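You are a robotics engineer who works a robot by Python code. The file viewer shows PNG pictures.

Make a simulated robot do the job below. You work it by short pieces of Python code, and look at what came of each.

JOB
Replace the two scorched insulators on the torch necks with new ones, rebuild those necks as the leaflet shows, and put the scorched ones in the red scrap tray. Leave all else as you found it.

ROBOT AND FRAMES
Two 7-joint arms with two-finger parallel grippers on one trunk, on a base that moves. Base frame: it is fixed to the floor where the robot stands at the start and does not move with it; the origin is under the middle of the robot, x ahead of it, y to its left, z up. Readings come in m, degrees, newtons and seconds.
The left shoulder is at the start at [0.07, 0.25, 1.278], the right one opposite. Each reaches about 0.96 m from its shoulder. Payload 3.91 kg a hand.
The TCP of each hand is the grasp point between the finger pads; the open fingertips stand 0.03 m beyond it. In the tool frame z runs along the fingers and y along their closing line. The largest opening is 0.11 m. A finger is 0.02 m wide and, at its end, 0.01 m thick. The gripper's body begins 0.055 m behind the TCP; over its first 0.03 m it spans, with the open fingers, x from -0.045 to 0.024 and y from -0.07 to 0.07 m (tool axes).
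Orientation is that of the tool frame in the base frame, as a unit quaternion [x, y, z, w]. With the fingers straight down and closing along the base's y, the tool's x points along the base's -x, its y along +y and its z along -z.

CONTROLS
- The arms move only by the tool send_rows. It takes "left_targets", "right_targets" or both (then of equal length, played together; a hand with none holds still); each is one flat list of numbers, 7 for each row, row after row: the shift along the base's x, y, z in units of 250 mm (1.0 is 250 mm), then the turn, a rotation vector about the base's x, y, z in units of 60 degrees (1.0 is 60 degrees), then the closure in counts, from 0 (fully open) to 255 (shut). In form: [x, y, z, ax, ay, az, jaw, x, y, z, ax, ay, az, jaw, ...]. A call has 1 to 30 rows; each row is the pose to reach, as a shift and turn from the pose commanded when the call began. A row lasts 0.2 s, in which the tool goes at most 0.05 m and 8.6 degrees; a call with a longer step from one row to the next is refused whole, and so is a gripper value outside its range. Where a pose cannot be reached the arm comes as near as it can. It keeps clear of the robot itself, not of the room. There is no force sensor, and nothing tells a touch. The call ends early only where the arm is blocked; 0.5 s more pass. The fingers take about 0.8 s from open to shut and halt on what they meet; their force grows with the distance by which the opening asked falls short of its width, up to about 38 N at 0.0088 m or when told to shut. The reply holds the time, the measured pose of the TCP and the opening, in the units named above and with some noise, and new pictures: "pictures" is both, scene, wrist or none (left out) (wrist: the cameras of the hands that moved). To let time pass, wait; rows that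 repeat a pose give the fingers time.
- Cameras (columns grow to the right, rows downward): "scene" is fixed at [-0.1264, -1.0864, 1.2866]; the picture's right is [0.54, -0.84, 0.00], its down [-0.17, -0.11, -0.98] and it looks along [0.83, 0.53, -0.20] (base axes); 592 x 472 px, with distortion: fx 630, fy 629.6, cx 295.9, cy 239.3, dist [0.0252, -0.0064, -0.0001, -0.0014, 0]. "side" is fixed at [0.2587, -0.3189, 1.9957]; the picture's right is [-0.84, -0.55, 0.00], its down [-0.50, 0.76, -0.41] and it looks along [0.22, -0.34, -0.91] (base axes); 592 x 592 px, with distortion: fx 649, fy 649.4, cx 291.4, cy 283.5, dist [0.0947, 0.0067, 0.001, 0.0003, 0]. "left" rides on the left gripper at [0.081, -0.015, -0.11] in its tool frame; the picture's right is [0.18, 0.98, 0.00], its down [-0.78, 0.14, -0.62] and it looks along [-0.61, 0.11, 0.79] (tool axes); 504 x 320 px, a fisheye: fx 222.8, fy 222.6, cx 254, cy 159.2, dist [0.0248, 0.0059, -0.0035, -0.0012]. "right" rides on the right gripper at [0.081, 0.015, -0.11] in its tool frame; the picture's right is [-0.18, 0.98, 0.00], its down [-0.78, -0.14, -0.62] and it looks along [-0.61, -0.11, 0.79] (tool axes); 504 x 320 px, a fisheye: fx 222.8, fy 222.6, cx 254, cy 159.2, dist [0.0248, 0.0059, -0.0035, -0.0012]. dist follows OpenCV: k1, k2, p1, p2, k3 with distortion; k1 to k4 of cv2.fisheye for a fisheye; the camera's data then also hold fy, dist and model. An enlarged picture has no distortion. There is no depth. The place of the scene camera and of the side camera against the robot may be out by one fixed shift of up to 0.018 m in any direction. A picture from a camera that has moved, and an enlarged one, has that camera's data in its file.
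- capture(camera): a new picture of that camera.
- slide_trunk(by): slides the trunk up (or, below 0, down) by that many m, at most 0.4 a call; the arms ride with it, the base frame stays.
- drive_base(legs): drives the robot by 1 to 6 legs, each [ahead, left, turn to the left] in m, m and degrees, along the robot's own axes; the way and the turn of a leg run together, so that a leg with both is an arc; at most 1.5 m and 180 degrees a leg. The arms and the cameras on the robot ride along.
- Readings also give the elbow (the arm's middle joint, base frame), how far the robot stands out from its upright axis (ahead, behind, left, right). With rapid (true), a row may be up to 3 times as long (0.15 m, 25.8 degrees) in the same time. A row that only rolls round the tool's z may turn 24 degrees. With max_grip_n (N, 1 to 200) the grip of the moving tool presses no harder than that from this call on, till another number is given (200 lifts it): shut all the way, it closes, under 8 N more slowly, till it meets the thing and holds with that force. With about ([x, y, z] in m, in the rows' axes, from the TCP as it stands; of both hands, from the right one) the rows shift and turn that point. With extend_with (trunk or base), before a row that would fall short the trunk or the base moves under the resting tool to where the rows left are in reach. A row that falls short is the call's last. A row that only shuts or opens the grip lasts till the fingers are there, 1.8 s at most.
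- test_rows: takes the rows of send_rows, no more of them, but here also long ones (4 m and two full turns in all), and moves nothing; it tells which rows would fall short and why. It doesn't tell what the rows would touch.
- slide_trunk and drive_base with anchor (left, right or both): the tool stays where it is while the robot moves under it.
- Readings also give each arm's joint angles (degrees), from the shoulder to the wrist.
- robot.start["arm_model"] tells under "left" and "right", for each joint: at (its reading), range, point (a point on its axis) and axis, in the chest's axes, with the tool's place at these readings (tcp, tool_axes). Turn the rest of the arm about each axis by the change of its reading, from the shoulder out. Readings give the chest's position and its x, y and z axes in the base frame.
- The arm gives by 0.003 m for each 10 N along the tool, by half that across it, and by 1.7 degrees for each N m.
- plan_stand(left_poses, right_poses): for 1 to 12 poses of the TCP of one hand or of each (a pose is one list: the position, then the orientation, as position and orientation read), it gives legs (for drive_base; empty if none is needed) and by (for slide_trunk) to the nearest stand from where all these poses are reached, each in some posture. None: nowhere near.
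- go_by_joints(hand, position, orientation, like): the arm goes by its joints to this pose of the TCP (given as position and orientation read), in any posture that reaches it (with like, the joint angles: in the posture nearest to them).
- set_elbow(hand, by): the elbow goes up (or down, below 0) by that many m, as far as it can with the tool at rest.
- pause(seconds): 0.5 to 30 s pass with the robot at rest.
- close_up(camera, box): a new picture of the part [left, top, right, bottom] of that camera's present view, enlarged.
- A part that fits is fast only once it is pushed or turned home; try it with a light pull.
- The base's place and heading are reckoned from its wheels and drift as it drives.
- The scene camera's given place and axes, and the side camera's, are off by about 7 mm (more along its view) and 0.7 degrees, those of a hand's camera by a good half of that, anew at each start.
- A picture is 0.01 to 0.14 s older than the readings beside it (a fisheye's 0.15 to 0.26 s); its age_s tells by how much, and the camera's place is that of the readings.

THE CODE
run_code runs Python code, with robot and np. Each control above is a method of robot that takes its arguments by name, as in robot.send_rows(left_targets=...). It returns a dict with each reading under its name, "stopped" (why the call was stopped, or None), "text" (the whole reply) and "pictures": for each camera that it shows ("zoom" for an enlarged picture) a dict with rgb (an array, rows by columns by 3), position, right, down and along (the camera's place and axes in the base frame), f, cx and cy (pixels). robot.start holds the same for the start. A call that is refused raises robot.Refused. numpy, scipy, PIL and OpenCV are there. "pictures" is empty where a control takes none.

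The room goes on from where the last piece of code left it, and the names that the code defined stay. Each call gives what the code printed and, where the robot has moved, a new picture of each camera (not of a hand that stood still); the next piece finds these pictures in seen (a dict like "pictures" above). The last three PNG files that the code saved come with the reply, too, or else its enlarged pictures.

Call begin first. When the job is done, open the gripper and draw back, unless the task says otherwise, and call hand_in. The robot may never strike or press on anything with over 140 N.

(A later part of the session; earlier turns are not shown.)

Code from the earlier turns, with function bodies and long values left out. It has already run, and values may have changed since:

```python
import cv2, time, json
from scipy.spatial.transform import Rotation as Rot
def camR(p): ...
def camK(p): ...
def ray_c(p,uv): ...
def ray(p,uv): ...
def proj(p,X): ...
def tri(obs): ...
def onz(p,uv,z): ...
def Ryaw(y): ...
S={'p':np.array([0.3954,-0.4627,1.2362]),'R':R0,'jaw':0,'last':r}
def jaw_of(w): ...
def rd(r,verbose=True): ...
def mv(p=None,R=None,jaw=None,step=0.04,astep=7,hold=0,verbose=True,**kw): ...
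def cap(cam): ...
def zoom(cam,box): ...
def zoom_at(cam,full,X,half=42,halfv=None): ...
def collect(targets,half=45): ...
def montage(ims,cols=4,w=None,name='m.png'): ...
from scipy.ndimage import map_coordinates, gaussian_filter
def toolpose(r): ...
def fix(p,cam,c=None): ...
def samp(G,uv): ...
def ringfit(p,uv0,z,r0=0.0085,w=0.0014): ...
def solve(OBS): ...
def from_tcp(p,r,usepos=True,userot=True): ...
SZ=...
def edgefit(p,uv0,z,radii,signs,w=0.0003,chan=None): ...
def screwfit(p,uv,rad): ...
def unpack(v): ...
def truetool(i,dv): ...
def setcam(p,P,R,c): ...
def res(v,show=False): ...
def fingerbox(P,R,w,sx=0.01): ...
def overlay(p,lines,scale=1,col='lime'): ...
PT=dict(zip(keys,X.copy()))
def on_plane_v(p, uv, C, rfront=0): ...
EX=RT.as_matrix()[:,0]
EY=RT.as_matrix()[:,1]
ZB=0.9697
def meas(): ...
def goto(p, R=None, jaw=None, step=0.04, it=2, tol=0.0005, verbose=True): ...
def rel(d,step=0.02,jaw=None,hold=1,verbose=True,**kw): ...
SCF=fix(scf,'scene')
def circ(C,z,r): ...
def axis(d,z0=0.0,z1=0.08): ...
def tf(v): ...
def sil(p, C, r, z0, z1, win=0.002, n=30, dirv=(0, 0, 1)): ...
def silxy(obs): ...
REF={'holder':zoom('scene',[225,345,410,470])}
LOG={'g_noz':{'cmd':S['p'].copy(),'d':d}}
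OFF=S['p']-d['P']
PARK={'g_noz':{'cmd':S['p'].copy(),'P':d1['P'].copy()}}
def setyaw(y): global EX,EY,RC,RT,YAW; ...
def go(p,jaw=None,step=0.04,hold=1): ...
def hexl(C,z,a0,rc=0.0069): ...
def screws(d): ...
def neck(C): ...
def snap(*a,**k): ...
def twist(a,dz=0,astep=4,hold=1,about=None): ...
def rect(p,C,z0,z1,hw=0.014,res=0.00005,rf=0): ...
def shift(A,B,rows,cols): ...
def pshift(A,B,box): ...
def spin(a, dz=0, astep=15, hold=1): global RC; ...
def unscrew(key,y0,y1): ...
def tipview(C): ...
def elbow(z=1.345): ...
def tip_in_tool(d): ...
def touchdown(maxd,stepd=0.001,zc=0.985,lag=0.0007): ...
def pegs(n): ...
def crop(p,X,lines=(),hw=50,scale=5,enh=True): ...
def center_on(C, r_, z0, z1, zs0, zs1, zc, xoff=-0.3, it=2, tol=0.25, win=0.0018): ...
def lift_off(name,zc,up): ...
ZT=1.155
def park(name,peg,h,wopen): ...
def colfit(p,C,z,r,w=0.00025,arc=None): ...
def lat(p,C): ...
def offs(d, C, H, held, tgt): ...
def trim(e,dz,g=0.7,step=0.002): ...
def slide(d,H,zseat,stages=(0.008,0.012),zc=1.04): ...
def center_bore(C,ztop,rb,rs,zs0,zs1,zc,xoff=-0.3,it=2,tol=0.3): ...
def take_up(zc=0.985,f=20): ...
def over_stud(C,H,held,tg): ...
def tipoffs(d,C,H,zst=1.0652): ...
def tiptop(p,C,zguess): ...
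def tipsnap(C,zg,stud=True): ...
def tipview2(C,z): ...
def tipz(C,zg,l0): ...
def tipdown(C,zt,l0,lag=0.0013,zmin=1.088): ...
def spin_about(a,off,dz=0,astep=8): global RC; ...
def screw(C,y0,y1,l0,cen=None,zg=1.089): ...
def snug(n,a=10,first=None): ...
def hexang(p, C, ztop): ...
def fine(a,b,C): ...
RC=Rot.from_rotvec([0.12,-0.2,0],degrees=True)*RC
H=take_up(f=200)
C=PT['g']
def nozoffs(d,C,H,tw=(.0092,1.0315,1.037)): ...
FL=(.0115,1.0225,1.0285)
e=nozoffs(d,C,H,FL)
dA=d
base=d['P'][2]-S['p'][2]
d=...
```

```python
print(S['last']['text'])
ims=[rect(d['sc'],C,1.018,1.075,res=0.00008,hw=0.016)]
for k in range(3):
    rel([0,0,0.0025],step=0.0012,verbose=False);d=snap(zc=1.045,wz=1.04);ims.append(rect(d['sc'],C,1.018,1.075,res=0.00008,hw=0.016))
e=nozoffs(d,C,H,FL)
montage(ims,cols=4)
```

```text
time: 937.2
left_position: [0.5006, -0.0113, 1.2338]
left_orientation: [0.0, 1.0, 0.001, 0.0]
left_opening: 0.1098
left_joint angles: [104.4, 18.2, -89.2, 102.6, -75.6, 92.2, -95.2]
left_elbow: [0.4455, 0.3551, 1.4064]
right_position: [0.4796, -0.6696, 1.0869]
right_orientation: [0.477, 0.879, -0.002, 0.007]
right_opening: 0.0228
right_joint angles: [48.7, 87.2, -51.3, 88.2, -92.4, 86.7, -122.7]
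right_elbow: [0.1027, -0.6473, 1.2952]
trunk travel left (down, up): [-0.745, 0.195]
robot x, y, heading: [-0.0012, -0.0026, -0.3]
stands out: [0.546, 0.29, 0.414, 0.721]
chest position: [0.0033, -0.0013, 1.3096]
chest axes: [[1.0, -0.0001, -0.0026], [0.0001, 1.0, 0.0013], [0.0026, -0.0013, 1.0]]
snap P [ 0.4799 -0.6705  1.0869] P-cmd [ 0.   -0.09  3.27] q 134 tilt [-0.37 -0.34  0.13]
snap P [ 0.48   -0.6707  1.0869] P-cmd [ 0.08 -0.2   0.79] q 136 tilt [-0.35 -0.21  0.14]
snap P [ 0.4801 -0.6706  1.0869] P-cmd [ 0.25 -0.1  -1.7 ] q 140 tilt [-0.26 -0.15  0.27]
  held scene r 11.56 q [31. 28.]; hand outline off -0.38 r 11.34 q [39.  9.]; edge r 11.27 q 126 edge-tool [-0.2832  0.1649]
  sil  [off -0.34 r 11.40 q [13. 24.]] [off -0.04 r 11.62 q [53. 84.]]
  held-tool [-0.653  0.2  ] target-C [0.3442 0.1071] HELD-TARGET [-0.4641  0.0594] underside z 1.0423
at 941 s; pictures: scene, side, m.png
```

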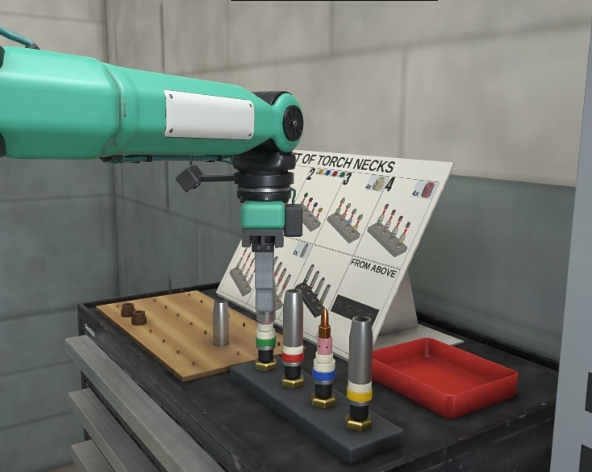

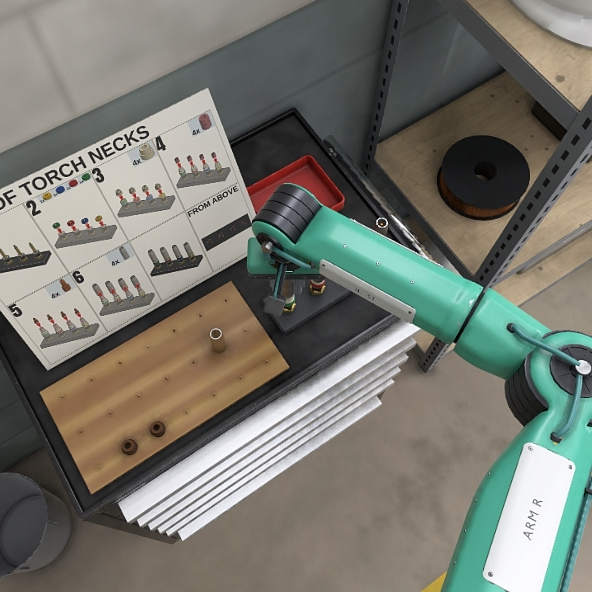

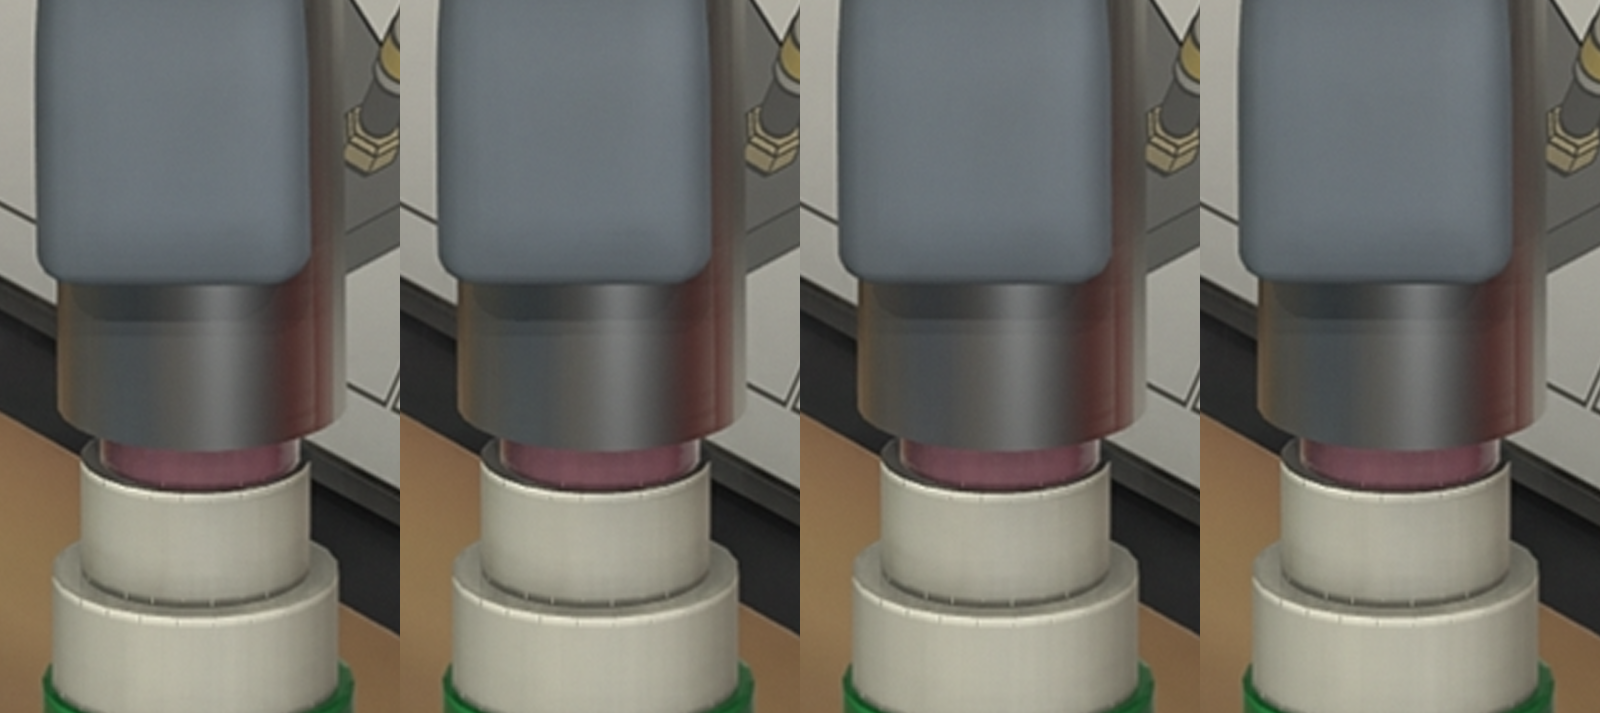

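```python
rel([0,0,-0.001],verbose=False)
rel([0,0,0],jaw=jaw_of(0.034),hold=3)
d=snap(zc=1.045,wz=1.045)
xy,r3,q3=colfit(d['wr'],C,1.0423,.0115,arc=lambda c:c[:,:2]@EX[:2]>0.55);print(r3,q3,tf(xy-C[:2]),tf(d['P']-C))
montage([rect(d['sc'],C,1.018,1.075,res=0.0001,hw=0.016),d['wr']],cols=4)
```

```text
rel [0. 0. 0.] read [-0.7  0.5  0.4] at [ 0.4791 -0.6693  1.0873] rot [-0.21 -0.15  0.18] open 0.0338 None
snap P [ 0.4794 -0.67    1.0872] P-cmd [-0.52  0.43 -0.35] q 143 tilt [-0.23 -0.19  0.21]
11.25001675423394 118.36149930850743 [0.2713 0.1095] [ 1.631  -0.3738]
at 944 s; pictures: scene, right, side, m.png
```

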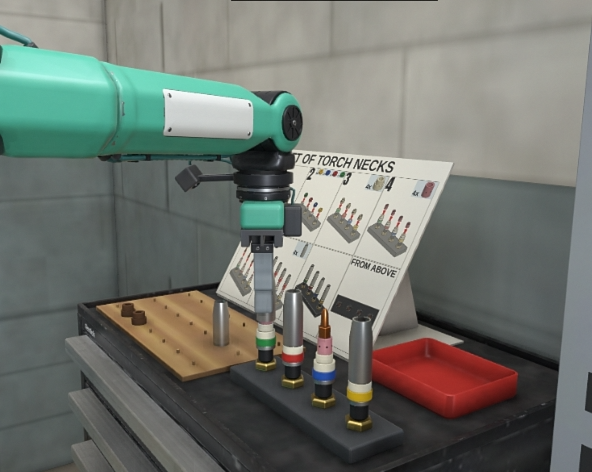

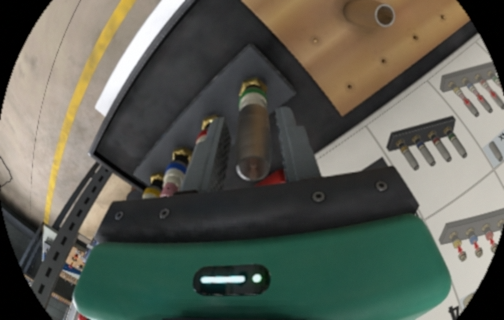

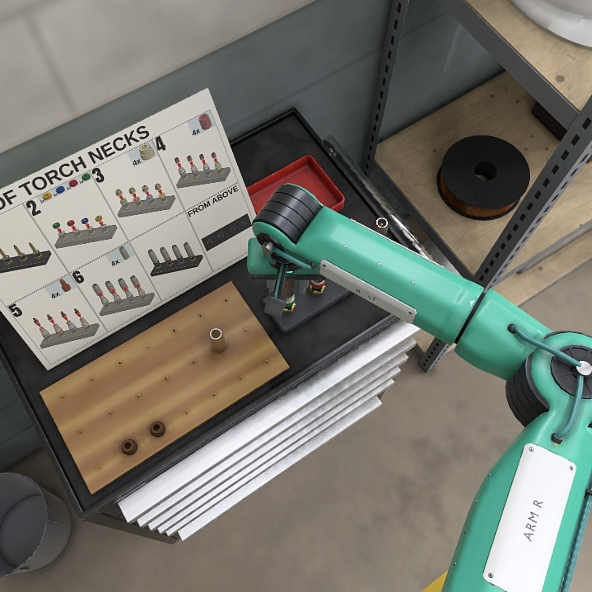

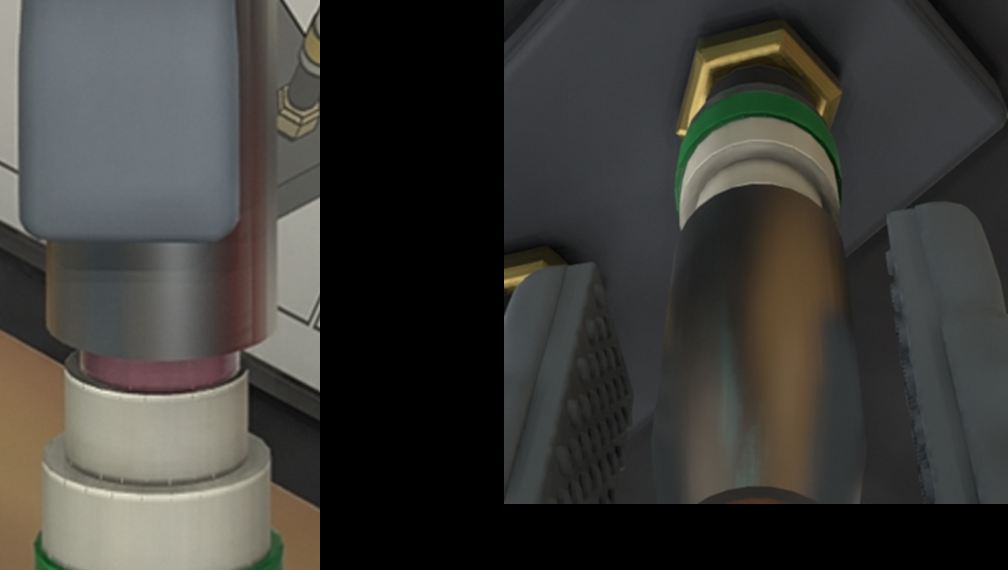

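```python
cmd_g=S['p'].copy()
rel([0,0,0.06],step=0.01);d=snap(zc=1.065,wz=1.1)
for z0,z1 in [(1.044,1.052),(1.06,1.068),(1.075,1.083)]: print('scene',sil(d['sc'],C,.0115,z0,z1))
print('diffuser',sil(d['sc'],C,.008,1.0388,1.0398),'collar',sil(d['sc'],C,.0092,1.032,1.037))
u_,rr,q=ringfit(d['wr'],proj(d['wr'],[*C[:2],1.1043])[0],1.1043,r0=0.0083);Xw=onz(d['wr'],u_,1.1043);b=silxy([(d['sc'],C,.0115,1.023,1.028,0.0016),(d['wr'],C,.0115,1.0225,1.0285,0.0016)]);print(rr,q,'rim-C',tf(Xw-C),'flange-C',tf(b-C[:2]))
montage([rect(d['sc'],C,1.018,1.11,res=0.00016,hw=0.016),d['wr']],cols=4)
```

```text
rel [ 0.  0. 60.] read [-0.7 -0.6 59.9] at [ 0.4784 -0.6699  1.1472] rot [-0.21 -0.15  0.18] open 0.0338 None
snap P [ 0.4799 -0.6707  1.1475] P-cmd [ 0.04 -0.24 -0.11] q 178 tilt [-0.24 -0.18  0.24]
scene (np.float64(0.12000000000000552), np.float64(11.540000000000001), array([ 0.5751, -0.8181,  0.    ]), array([34., 31.]))
scene (np.float64(0.2200000000000058), np.float64(11.6), array([ 0.5751, -0.8181,  0.    ]), array([90., 10.]))
scene (np.float64(-0.3999999999999958), np.float64(11.059999999999999), array([ 0.5751, -0.8181,  0.    ]), array([114.,  20.]))
diffuser (np.float64(-0.01999999999999485), np.float64(8.02), array([ 0.5751, -0.8181,  0.    ]), array([34., 64.])) collar (np.float64(-0.3799999999999958), np.float64(9.219999999999999), array([ 0.5751, -0.8181,  0.    ]), array([23., 70.]))
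  sil  [off -0.34 r 11.40 q [14. 25.]] [off -0.08 r 11.62 q [41. 71.]]
8.276253076587487 332.1857821450867 rim-C [0.025  0.0687] flange-C [0.3456 0.1468]
at 946 s; pictures: scene, right, side, m.png
```

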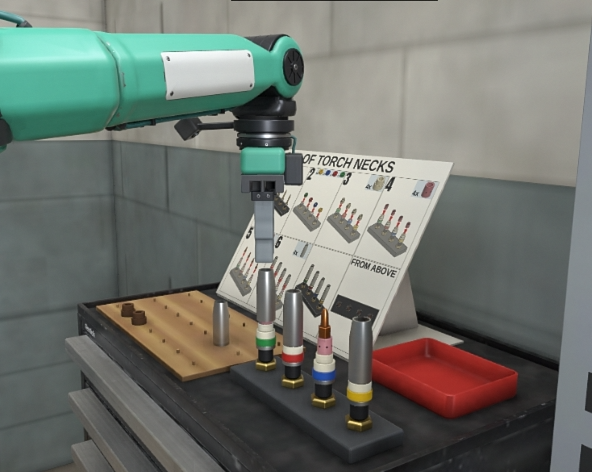

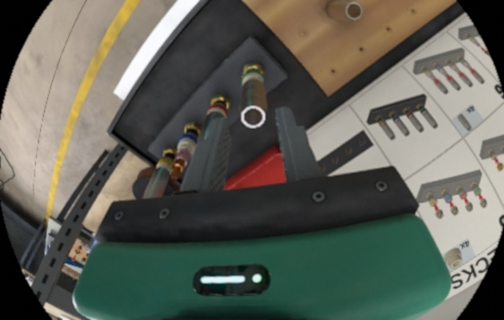

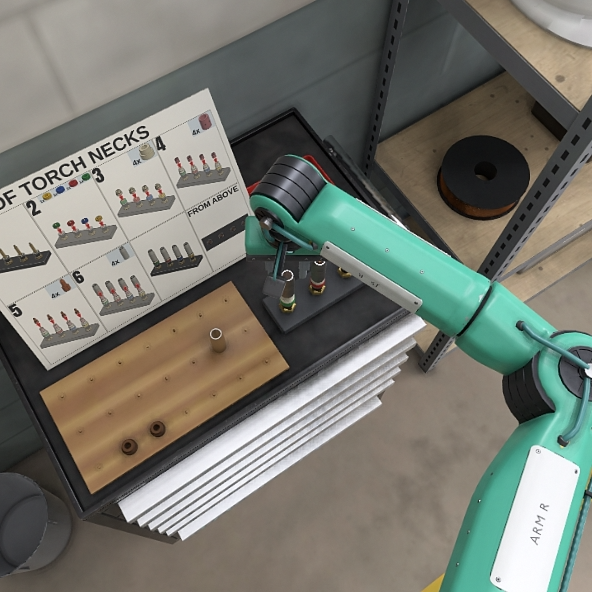

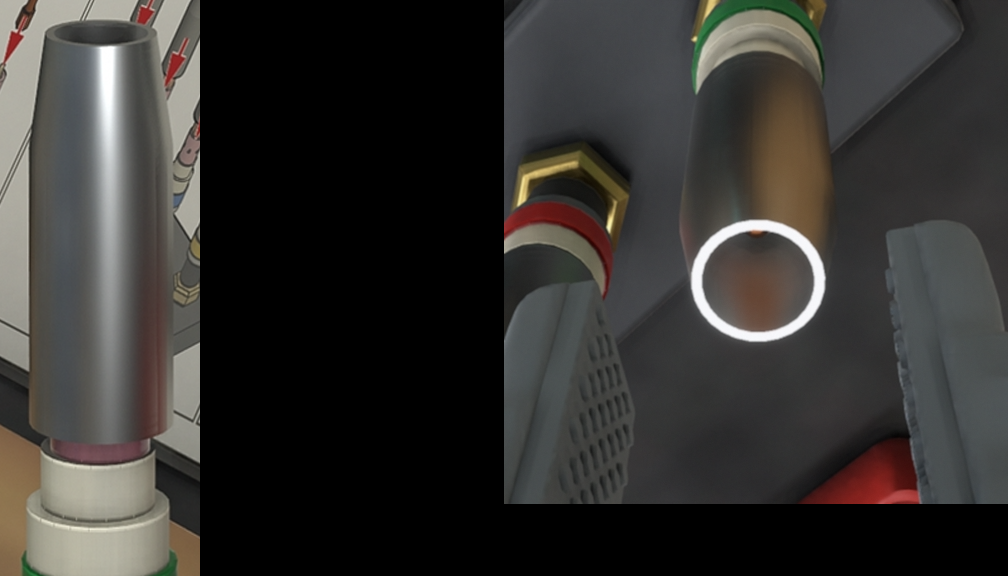

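```python
e=tf(d['P'][:2]-Xw[:2]);print(e)
rel(np.r_[(-EX*(e[0]+0.2)-EY*e[1])[:2]/1e3,-0.0625],step=0.01)
d=snap(zc=1.045,wz=1.045);xy,r3,q3=colfit(d['wr'],C,1.0423,.0115,arc=lambda c:c[:,:2]@EX[:2]>0.55);e=tf(d['P'][:2]-xy);print('tool-nozzle',e)
if abs(e[1]+0.2)>0.3: rel(-EY*(e[1]+0.2)*0.8/1e3,verbose=False)
rel([0,0,0],jaw=255,hold=3)
d=snap(zc=1.045,wz=1.04);H=d['P'][2]-1.0423;base=d['P'][2]-S['p'][2];dA=d
def push(n,stepd=0.002,maxlag=10,zend=1.0305):
    for k in range(n):
        rel([0,0,-stepd],step=0.001,verbose=False);d=snap(zc=1.045,wz=1.04);lag=(d['P'][2]-S['p'][2]-base)*1e3;print('   underside',round(d['P'][2]-H,4),'lag',round(lag,2))
        if lag>maxlag or d['P'][2]-H<zend:break
    return d
d=push(9,maxlag=8.5)
montage([rect(dA['sc'],C,1.018,1.075,res=0.0001,hw=0.016),rect(d['sc'],C,1.018,1.075,res=0.0001,hw=0.016),d['wr']],cols=4)
```

```text
[ 0.7433 -0.3351]
rel [  0.79  -0.61 -62.5 ] read [  1.9  -1.1 -62. ] at [ 0.4803 -0.6711  1.085 ] rot [-0.21 -0.15  0.18] open 0.0338 None
snap P [ 0.4803 -0.6707  1.0852] P-cmd [-0.37  0.35  0.12] q 145 tilt [-0.22 -0.21  0.19]
tool-nozzle [0.3486 0.0897]
rel [0. 0. 0.] read [-0.4  0.1 -0.2] at [ 0.48   -0.6712  1.0848] rot [-0.16 -0.05  0.18] open 0.0229 None
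snap P [ 0.48   -0.6706  1.0849] P-cmd [-0.67  0.5  -0.19] q 139 tilt [-0.18 -0.16  0.19]
snap P [ 0.4801 -0.6707  1.0849] P-cmd [-0.58  0.4   1.85] q 139 tilt [-0.21 -0.08  0.19]
   underside 1.0423 lag 2.04
snap P [ 0.48   -0.6706  1.085 ] P-cmd [-0.65  0.47  3.88] q 139 tilt [-0.18 -0.14  0.19]
   underside 1.0424 lag 4.07
snap P [ 0.4801 -0.6706  1.0849] P-cmd [-0.61  0.47  5.78] q 138 tilt [-0.25 -0.28  0.17]
   underside 1.0423 lag 5.97
snap P [ 0.4805 -0.6708  1.0819] P-cmd [-0.19  0.28  4.77] q 134 tilt [-0.27 -0.27  0.23]
   underside 1.0393 lag 4.96
snap P [ 0.4804 -0.6708  1.0808] P-cmd [-0.3   0.3   5.66] q 132 tilt [-0.3  -0.34  0.1 ]
   underside 1.0382 lag 5.85
snap P [ 0.4803 -0.6708  1.0807] P-cmd [-0.33  0.29  7.65] q 133 tilt [-0.29 -0.36  0.1 ]
   underside 1.0381 lag 7.84
snap P [ 0.4803 -0.6708  1.0807] P-cmd [-0.36  0.29  9.63] q 133 tilt [-0.29 -0.38  0.09]
   underside 1.0381 lag 9.81
at 958 s; pictures: scene, right, side, m.png
```

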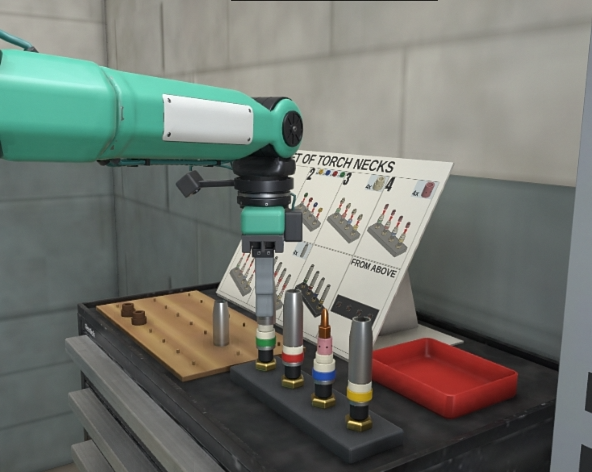

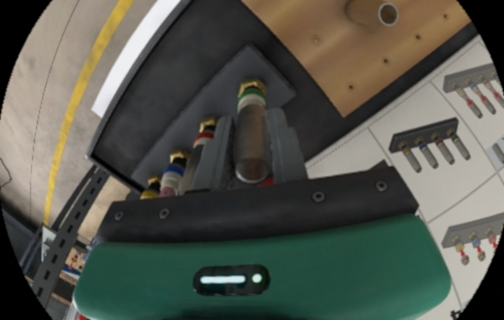

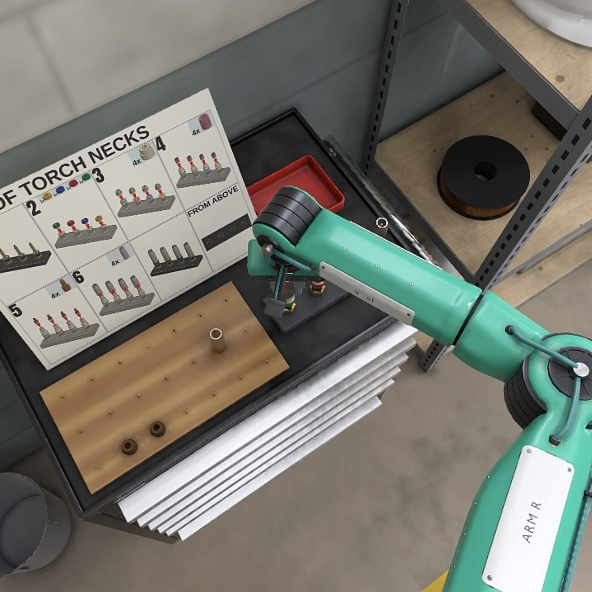

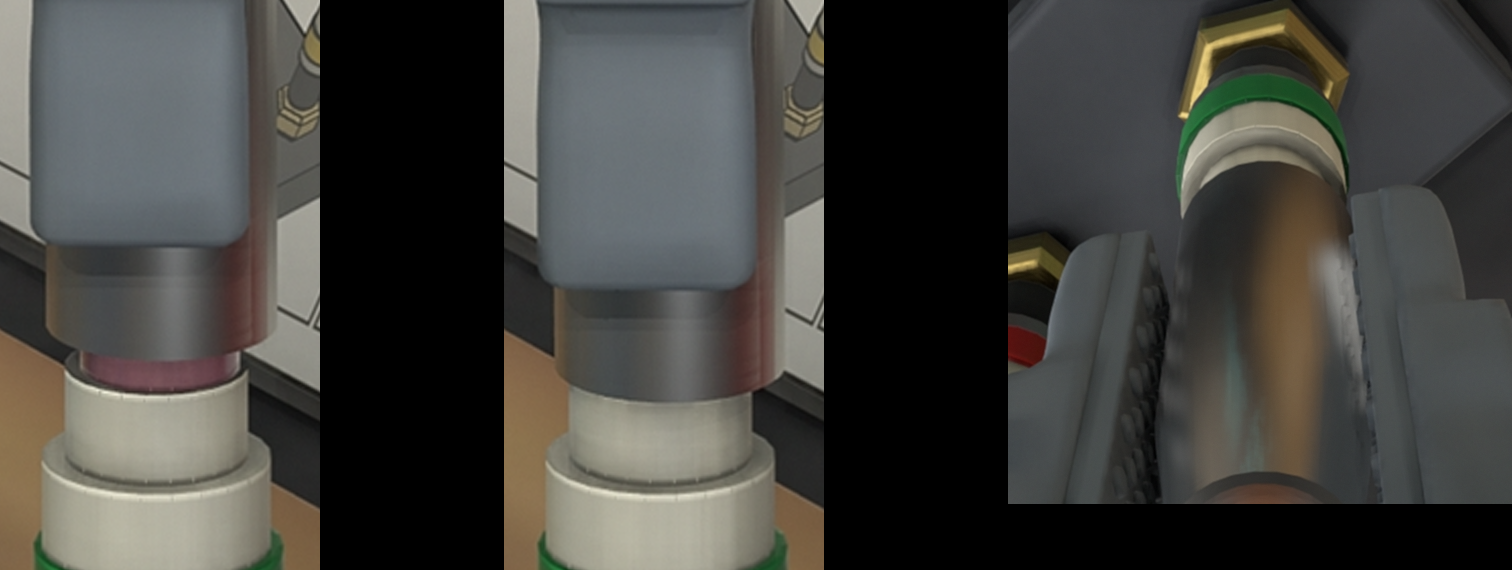

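```python
import inspect
d=snap(zc=1.045,wz=1.04)
montage([rect(d['sc'],C,1.015,1.065,0.02,0.00007),rect(d['wr'],C,1.015,1.065,0.02,0.00007)],cols=2)
```

```text
snap P [ 0.4803 -0.6708  1.0807] P-cmd [-0.35  0.31  9.61] q 134 tilt [-0.29 -0.37  0.09]
at 959 s; pictures: scene, side, m.png
```

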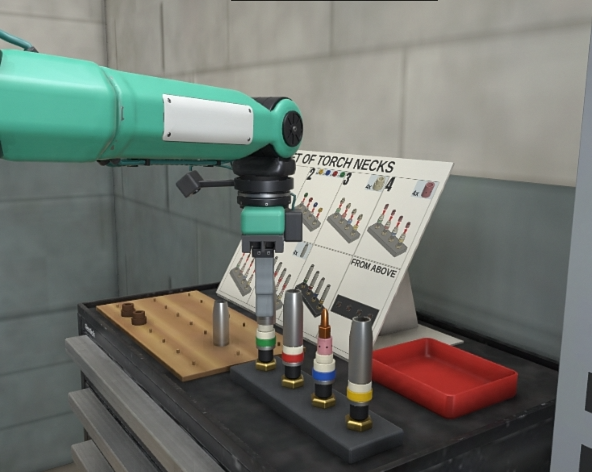

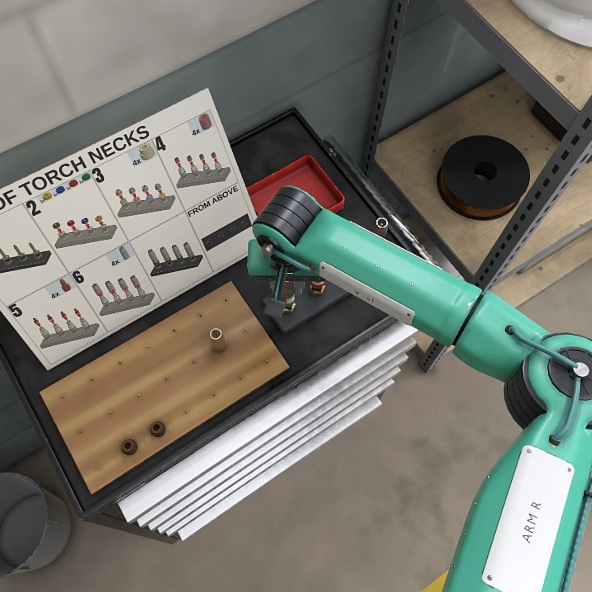

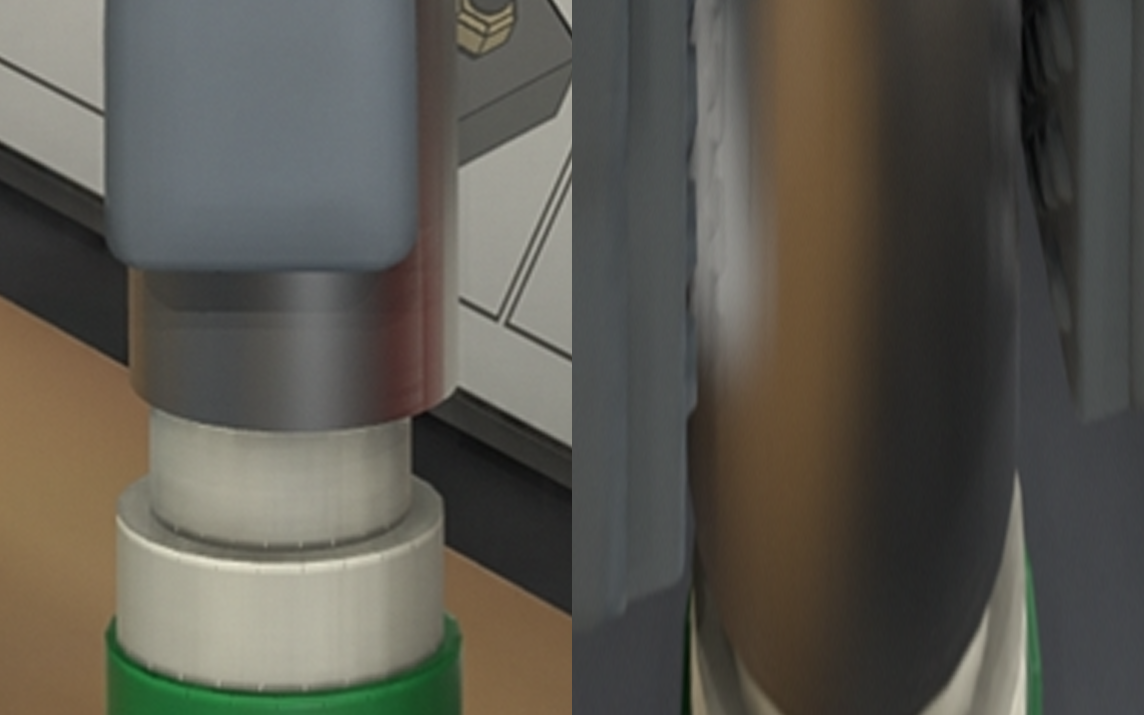

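```python
rel([0,0,0.011],step=0.002)
d=snap(zc=1.045,wz=1.04);e=nozoffs(d,C,H)
im0=rect(d['sc'],C,1.015,1.065,0.02,0.00007)
rel(EX*0.0011,step=0.0004)
d=snap(zc=1.045,wz=1.04);e=nozoffs(d,C,H)
montage([im0,rect(d['sc'],C,1.015,1.065,0.02,0.00007),d['wr']['rgb']],cols=3)
```

```text
rel [ 0.  0. 11.] read [ 0.3 -0.1  0. ] at [ 0.4804 -0.6698  1.0803] rot [-0.16 -0.05  0.13] open 0.0229 None
snap P [ 0.4805 -0.6709  1.0808] P-cmd [-0.16  0.18 -1.31] q 137 tilt [-0.16 -0.04  0.14]
  held scene r 11.04 q [35. 25.]; hand outline off -0.10 r 11.02 q [18. 10.]; edge r 11.33 q 102 edge-tool [-0.4376  0.1777]
  sil  [off -0.38 r 11.48 q [13. 25.]] [off 0.46 r 10.22 q [ 8. 21.]]
  held-tool [-0.1727  0.2   ] target-C [ 0.3657 -0.396 ] HELD-TARGET [-0.3662  0.6818] underside z 1.0382
rel [-0.6   0.92  0.  ] read [-0.1  0.1  0. ] at [ 0.4803 -0.6697  1.0803] rot [-0.37 -0.19  0.13] open 0.0229 None
snap P [ 0.4806 -0.6707  1.0807] P-cmd [ 0.57 -0.54 -1.34] q 137 tilt [-0.31 -0.16  0.13]
  held scene r 11.06 q [36. 23.]; hand outline off -0.04 r 11.00 q [19.  9.]; edge r 11.33 q 108 edge-tool [-0.4039  0.1499]
  sil  [off -0.40 r 11.46 q [14. 24.]] [off 0.32 r 10.28 q [ 9. 29.]]
  held-tool [-0.1127  0.2   ] target-C [ 0.3912 -0.2476] HELD-TARGET [-0.3861  0.7658] underside z 1.0381
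at 963 s; pictures: scene, side, m.png
```

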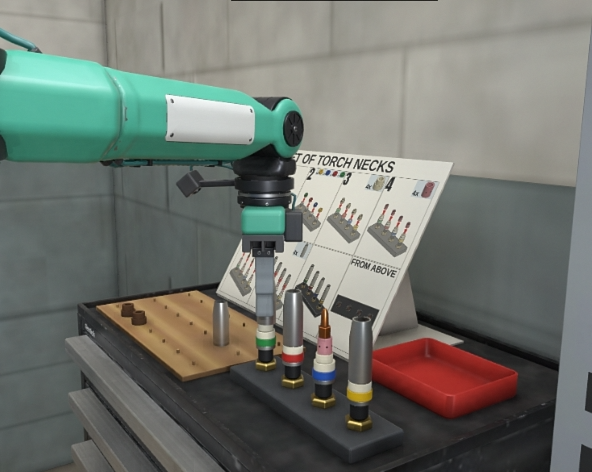

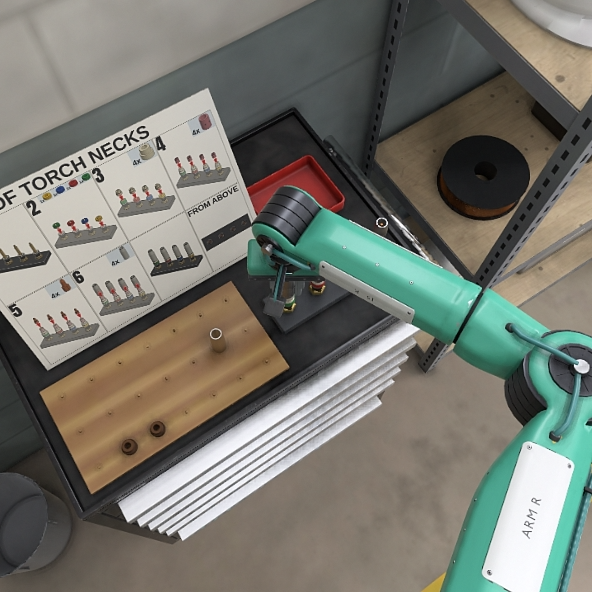

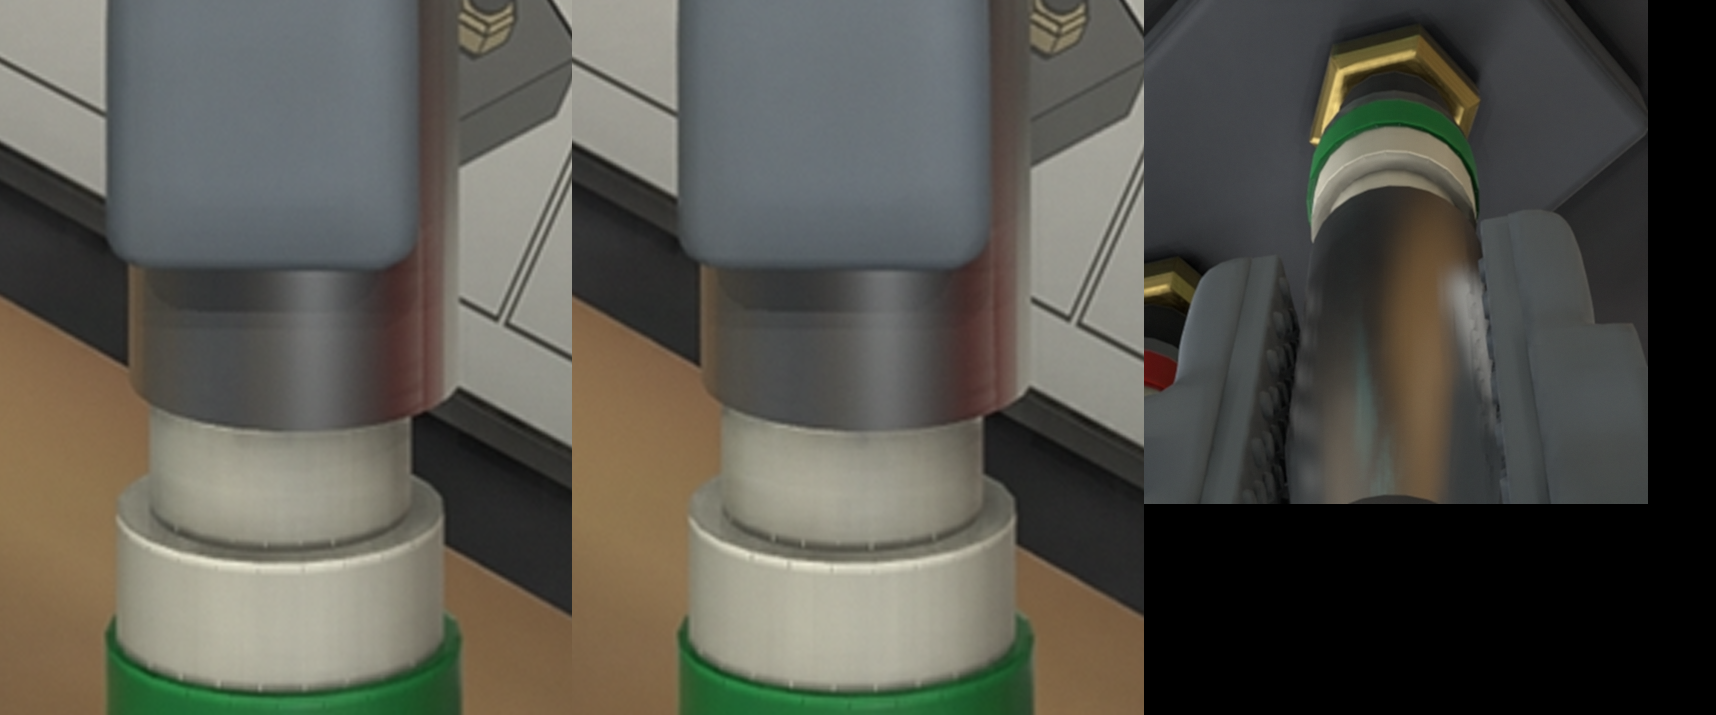

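```python
print(type(LOG), list(LOG.keys()) if isinstance(LOG,dict) else len(LOG))
print(SZ.keys(), REF.keys(), PARK)
now=fix(zoom('scene',[235,290,335,370]),'scene');now2=fix(zoom('scene',[235,310,335,390]),'scene')
org=fix(SZ['gr'],'scene') if 'raw' not in SZ['gr'] else SZ['gr']
print(SZ['gr']['position'],now['position'])
ims=[rect(SZ['gr'],C,0.985,1.065,0.02,0.0001),rect(org,C,0.985,1.065,0.02,0.0001),rect(now,C,0.985,1.065,0.02,0.0001),rect(now2,C,0.985,1.065,0.02,0.0001)]
for i in ims: i[:,200]=[255,255,0]
montage(ims,cols=4)
```

```text
<class 'dict'> ['g_noz', 'b_noz', 'g_tip', 'g_tipfree', 'g_tip_held', 'b_tip', 'b_tipfree', 'g_dif', 'b_dif', 'g_old', 'b_old']
dict_keys(['gr', 'by', 'i1', 'i2', 'sdi1', 'sdi2']) dict_keys(['holder']) {'g_noz': {'cmd': array([ 0.5198, -0.5994,  1.0072]), 'P': array([ 0.5175, -0.5993,  1.0094])}, 'b_noz': {'cmd': array([ 0.5395, -0.5541,  1.0069]), 'P': array([ 0.5377, -0.5539,  1.0099])}, 'g_tip': {'cmd': array([ 0.5786, -0.4632,  0.9979]), 'P': array([ 0.5771, -0.4627,  1.0004]), 'yaw': -56.999999999999986}, 'b_tip': {'cmd': array([ 0.5988, -0.4169,  0.9976]), 'P': array([ 0.5969, -0.4167,  0.9989]), 'yaw': -57.0}, 'g_dif': {'cmd': array([ 0.4999, -0.4821,  1.0021]), 'P': array([ 0.4977, -0.482 ,  1.0046]), 'yaw': -57.0}, 'b_dif': {'cmd': array([ 0.5197, -0.4369,  1.0034]), 'P': array([ 0.5185, -0.437 ,  1.005 ]), 'yaw': -57.0}, 'g_old': {'cmd': array([ 0.5395, -0.3918,  1.008 ]), 'P': array([ 0.5378, -0.3918,  1.0099]), 'yaw': -57.0}, 'b_old': {'cmd': array([ 0.5593, -0.3466,  1.0092]), 'P': array([ 0.5576, -0.3466,  1.0109]), 'yaw': -57.0}}
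[-0.1264 -1.0864  1.2866] [-0.124  -1.0962  1.2846]
at 963 s; pictures: m.png
```

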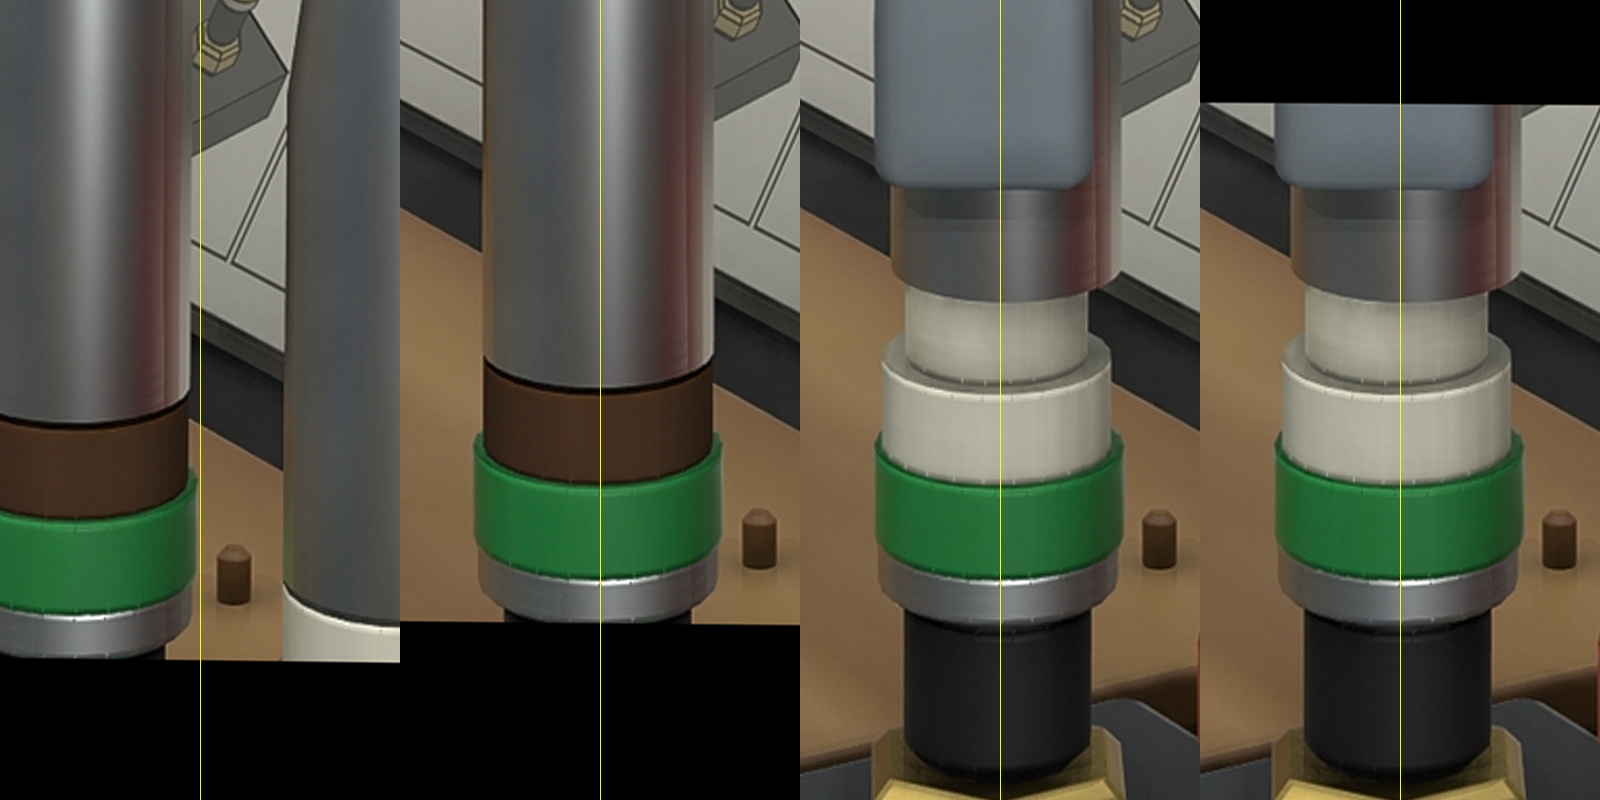

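```python
for k,v in LOG.items():
    print(k,type(v), (list(v.keys()) if isinstance(v,dict) else (len(v) if hasattr(v,'__len__') else v)))
B=PT['b']
u=proj(SCF,[B[0],B[1],1.045])[0]
zb_=fix(zoom('scene',[u[0]-49,u[1]-39,u[0]+49,u[1]+40]),'scene')
i=rect(zb_,B,0.995,1.095,0.02,0.0001);i[:,200]=[255,255,0]
ims=[i]
for k in ['g_tip','b_tip','g_dif']:
    v=LOG[k]
    if isinstance(v,dict) and 'sc' in v:
        i=rect(v['sc'],PT[k[0]],0.995,1.095,0.02,0.0001);i[:,200]=[255,255,0];ims.append(i)
montage(ims,cols=4)
```

```text
g_noz <class 'dict'> ['cmd', 'd']
b_noz <class 'dict'> ['cmd', 'd']
g_tip <class 'dict'> ['cmd', 'd']
g_tipfree <class 'dict'> ['cmd']
g_tip_held <class 'dict'> ['r', 'P', 'R', 'w', 'cmd', 'sf', 'sc', 'wraw', 'full', 'q', 'wr']
b_tip <class 'dict'> ['cmd']
b_tipfree <class 'dict'> ['cmd']
g_dif <class 'dict'> ['cmd', 'd']
b_dif <class 'dict'> ['cmd', 'd']
g_old <class 'dict'> ['cmd', 'd']
b_old <class 'dict'> ['cmd', 'd']
at 963 s; pictures: m.png
```

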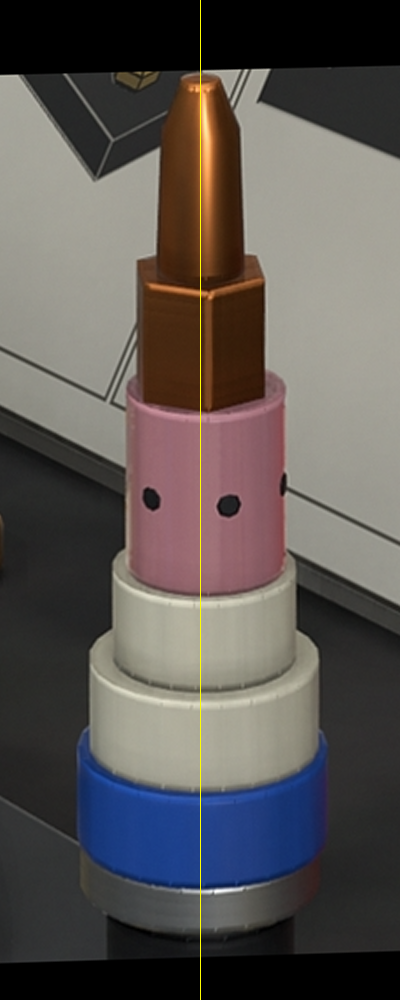

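```python
def sil2(p,C,r,z0,z1,win=0.002,n=30):
    o=p['position'];nv=np.r_[C[0]-o[0],C[1]-o[1],0];L=np.linalg.norm(nv);nv/=L;t=np.array([nv[1],-nv[0],0])
    img=gaussian_filter(p['rgb'].astype(float),(0.7,0.7,0));zs_=np.linspace(z0,z1,n);G=[]
    for sg in (-1,1):
        offs=np.arange(-win,win+1e-9,0.00004);a=np.arcsin(r/L);b0=np.array([C[0],C[1],0])+sg*r*np.cos(a)*t-r*np.sin(a)*nv
        pts=b0[None,None]+offs[:,None,None]*t+zs_[None,:,None]*np.array([0,0,1.])
        uv=proj(p,pts.reshape(-1,3));v=np.stack([samp(img[...,c],uv) for c in range(3)],-1).reshape(len(offs),n,3)
        g=np.linalg.norm(v[6:]-v[:-6],axis=2);G.append(np.sqrt(g).mean(1))
    k=np.argmax(G[0]*G[1]);return round(offs[3:-3][k]*1e3,2),(round(G[0][k]**2),round(G[1][k]**2))
def nz(d,C,H):
    zb=d['P'][2]-H
    print('   underside',round(zb,4),'nozzle',sil2(d['sc'],C,.0115,zb+.001,zb+.009),'flange',sil2(d['sc'],C,.0115,1.023,1.028),'hand lag tool',tf((d['P']-S['p']+OFF)[:2]).round(2),'z',round((d['P']-S['p']+OFF)[2]*1e3,2))
nz(d,C,H);ims=[]
for k in range(4):
    rel([0,0,0.002],step=0.001,verbose=False);d=snap(zc=1.045,wz=1.04);nz(d,C,H)
    i=rect(d['sc'],C,1.015,1.065,0.02,0.0001);i[:,200]=[255,255,0];ims.append(i)
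montage(ims,cols=4)
```

```text
underside 1.0381 nozzle (np.float64(0.48), (36, 14)) flange (np.float64(-0.4), (13, 24)) hand lag tool [-0.77  0.18] z -1.34
snap P [ 0.4806 -0.6707  1.0811] P-cmd [ 0.55 -0.51 -3.01] q 135 tilt [-0.35 -0.05  0.14]
   underside 1.0385 nozzle (np.float64(0.48), (39, 16)) flange (np.float64(-0.4), (16, 23)) hand lag tool [-0.73  0.18] z -3.01
snap P [ 0.4806 -0.6705  1.0828] P-cmd [ 0.52 -0.31 -3.27] q 138 tilt [-0.36 -0.07  0.17]
   underside 1.0402 nozzle (np.float64(0.28), (34, 20)) flange (np.float64(-0.4), (17, 23)) hand lag tool [-0.54  0.27] z -3.27
snap P [ 0.4796 -0.6701  1.0887] P-cmd [-0.48  0.03  0.57] q 137 tilt [-0.41 -0.05  0.13]
   underside 1.0461 nozzle (np.float64(-0.48), (39, 26)) flange (np.float64(-0.4), (11, 27)) hand lag tool [ 0.29 -0.38] z 0.57
snap P [ 0.48   -0.67    1.0898] P-cmd [-0.04  0.19 -0.3 ] q 140 tilt [-0.21 -0.08  0.26]
   underside 1.0472 nozzle (np.float64(-0.32), (50, 22)) flange (np.float64(-0.4), (16, 25)) hand lag tool [0.18 0.07] z -0.3
at 968 s; pictures: scene, right, side, m.png
```

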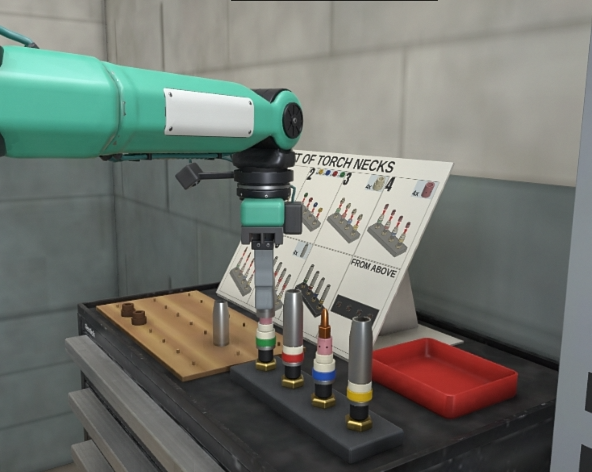

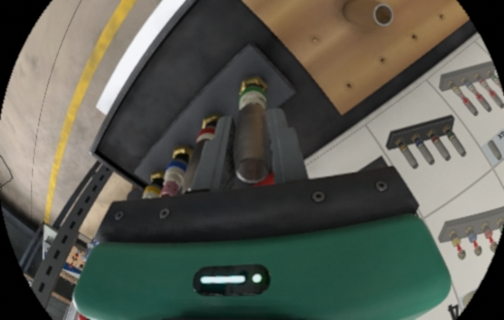

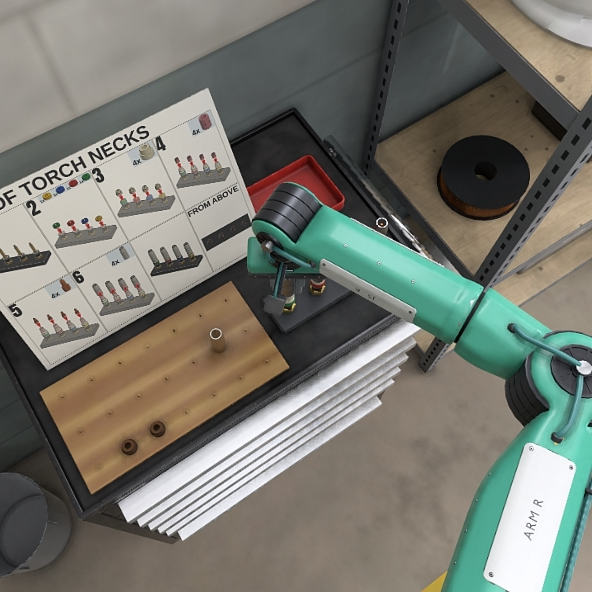

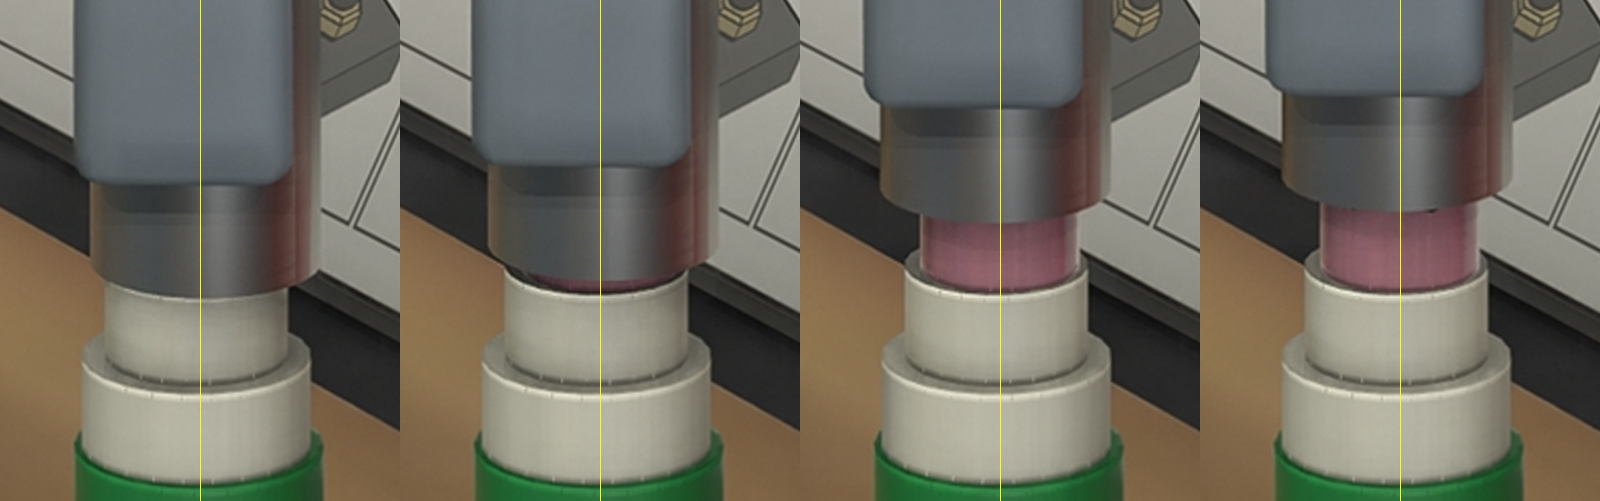

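```python
def ny(d,C,H):
    zb=d['P'][2]-H
    print('   wrist: nozzle',sil2(d['wr'],C,.0115,zb+.0005,zb+.004),'flange',sil2(d['wr'],C,.0115,1.0225,1.0285),'ring',sil2(d['wr'],C,.0124,1.013,1.019))
ny(d,C,H)
i=d['wr']['rgb'].copy()
montage([cv2.resize(i,None,fx=2,fy=2,interpolation=cv2.INTER_CUBIC),rect(d['wr'],C,0.995,1.075,0.02,0.00008)],cols=2)
print(d['wr']['position']-np.r_[C[:2],1.04], tf(d['wr']['position'][:2]-C[:2]))
```

```text
wrist: nozzle (np.float64(0.12), (14, 6)) flange (np.float64(-0.6), (44, 50)) ring (np.float64(-0.28), (31, 21))
[-0.0294  0.0731  0.1593] [77.3089 15.1597]
at 968 s; pictures: none, as the robot has not moved
```

```python
i=rect(d['wr'],C,0.985,1.075,0.02,0.00008);i[:,250]=[255,255,0]
i2=cv2.resize(d['wr']['rgb'][0:330,90:420],None,fx=2.6,fy=2.6,interpolation=cv2.INTER_CUBIC)
montage([i2,i],cols=2)
```

```text
at 968 s; pictures: m.png
```

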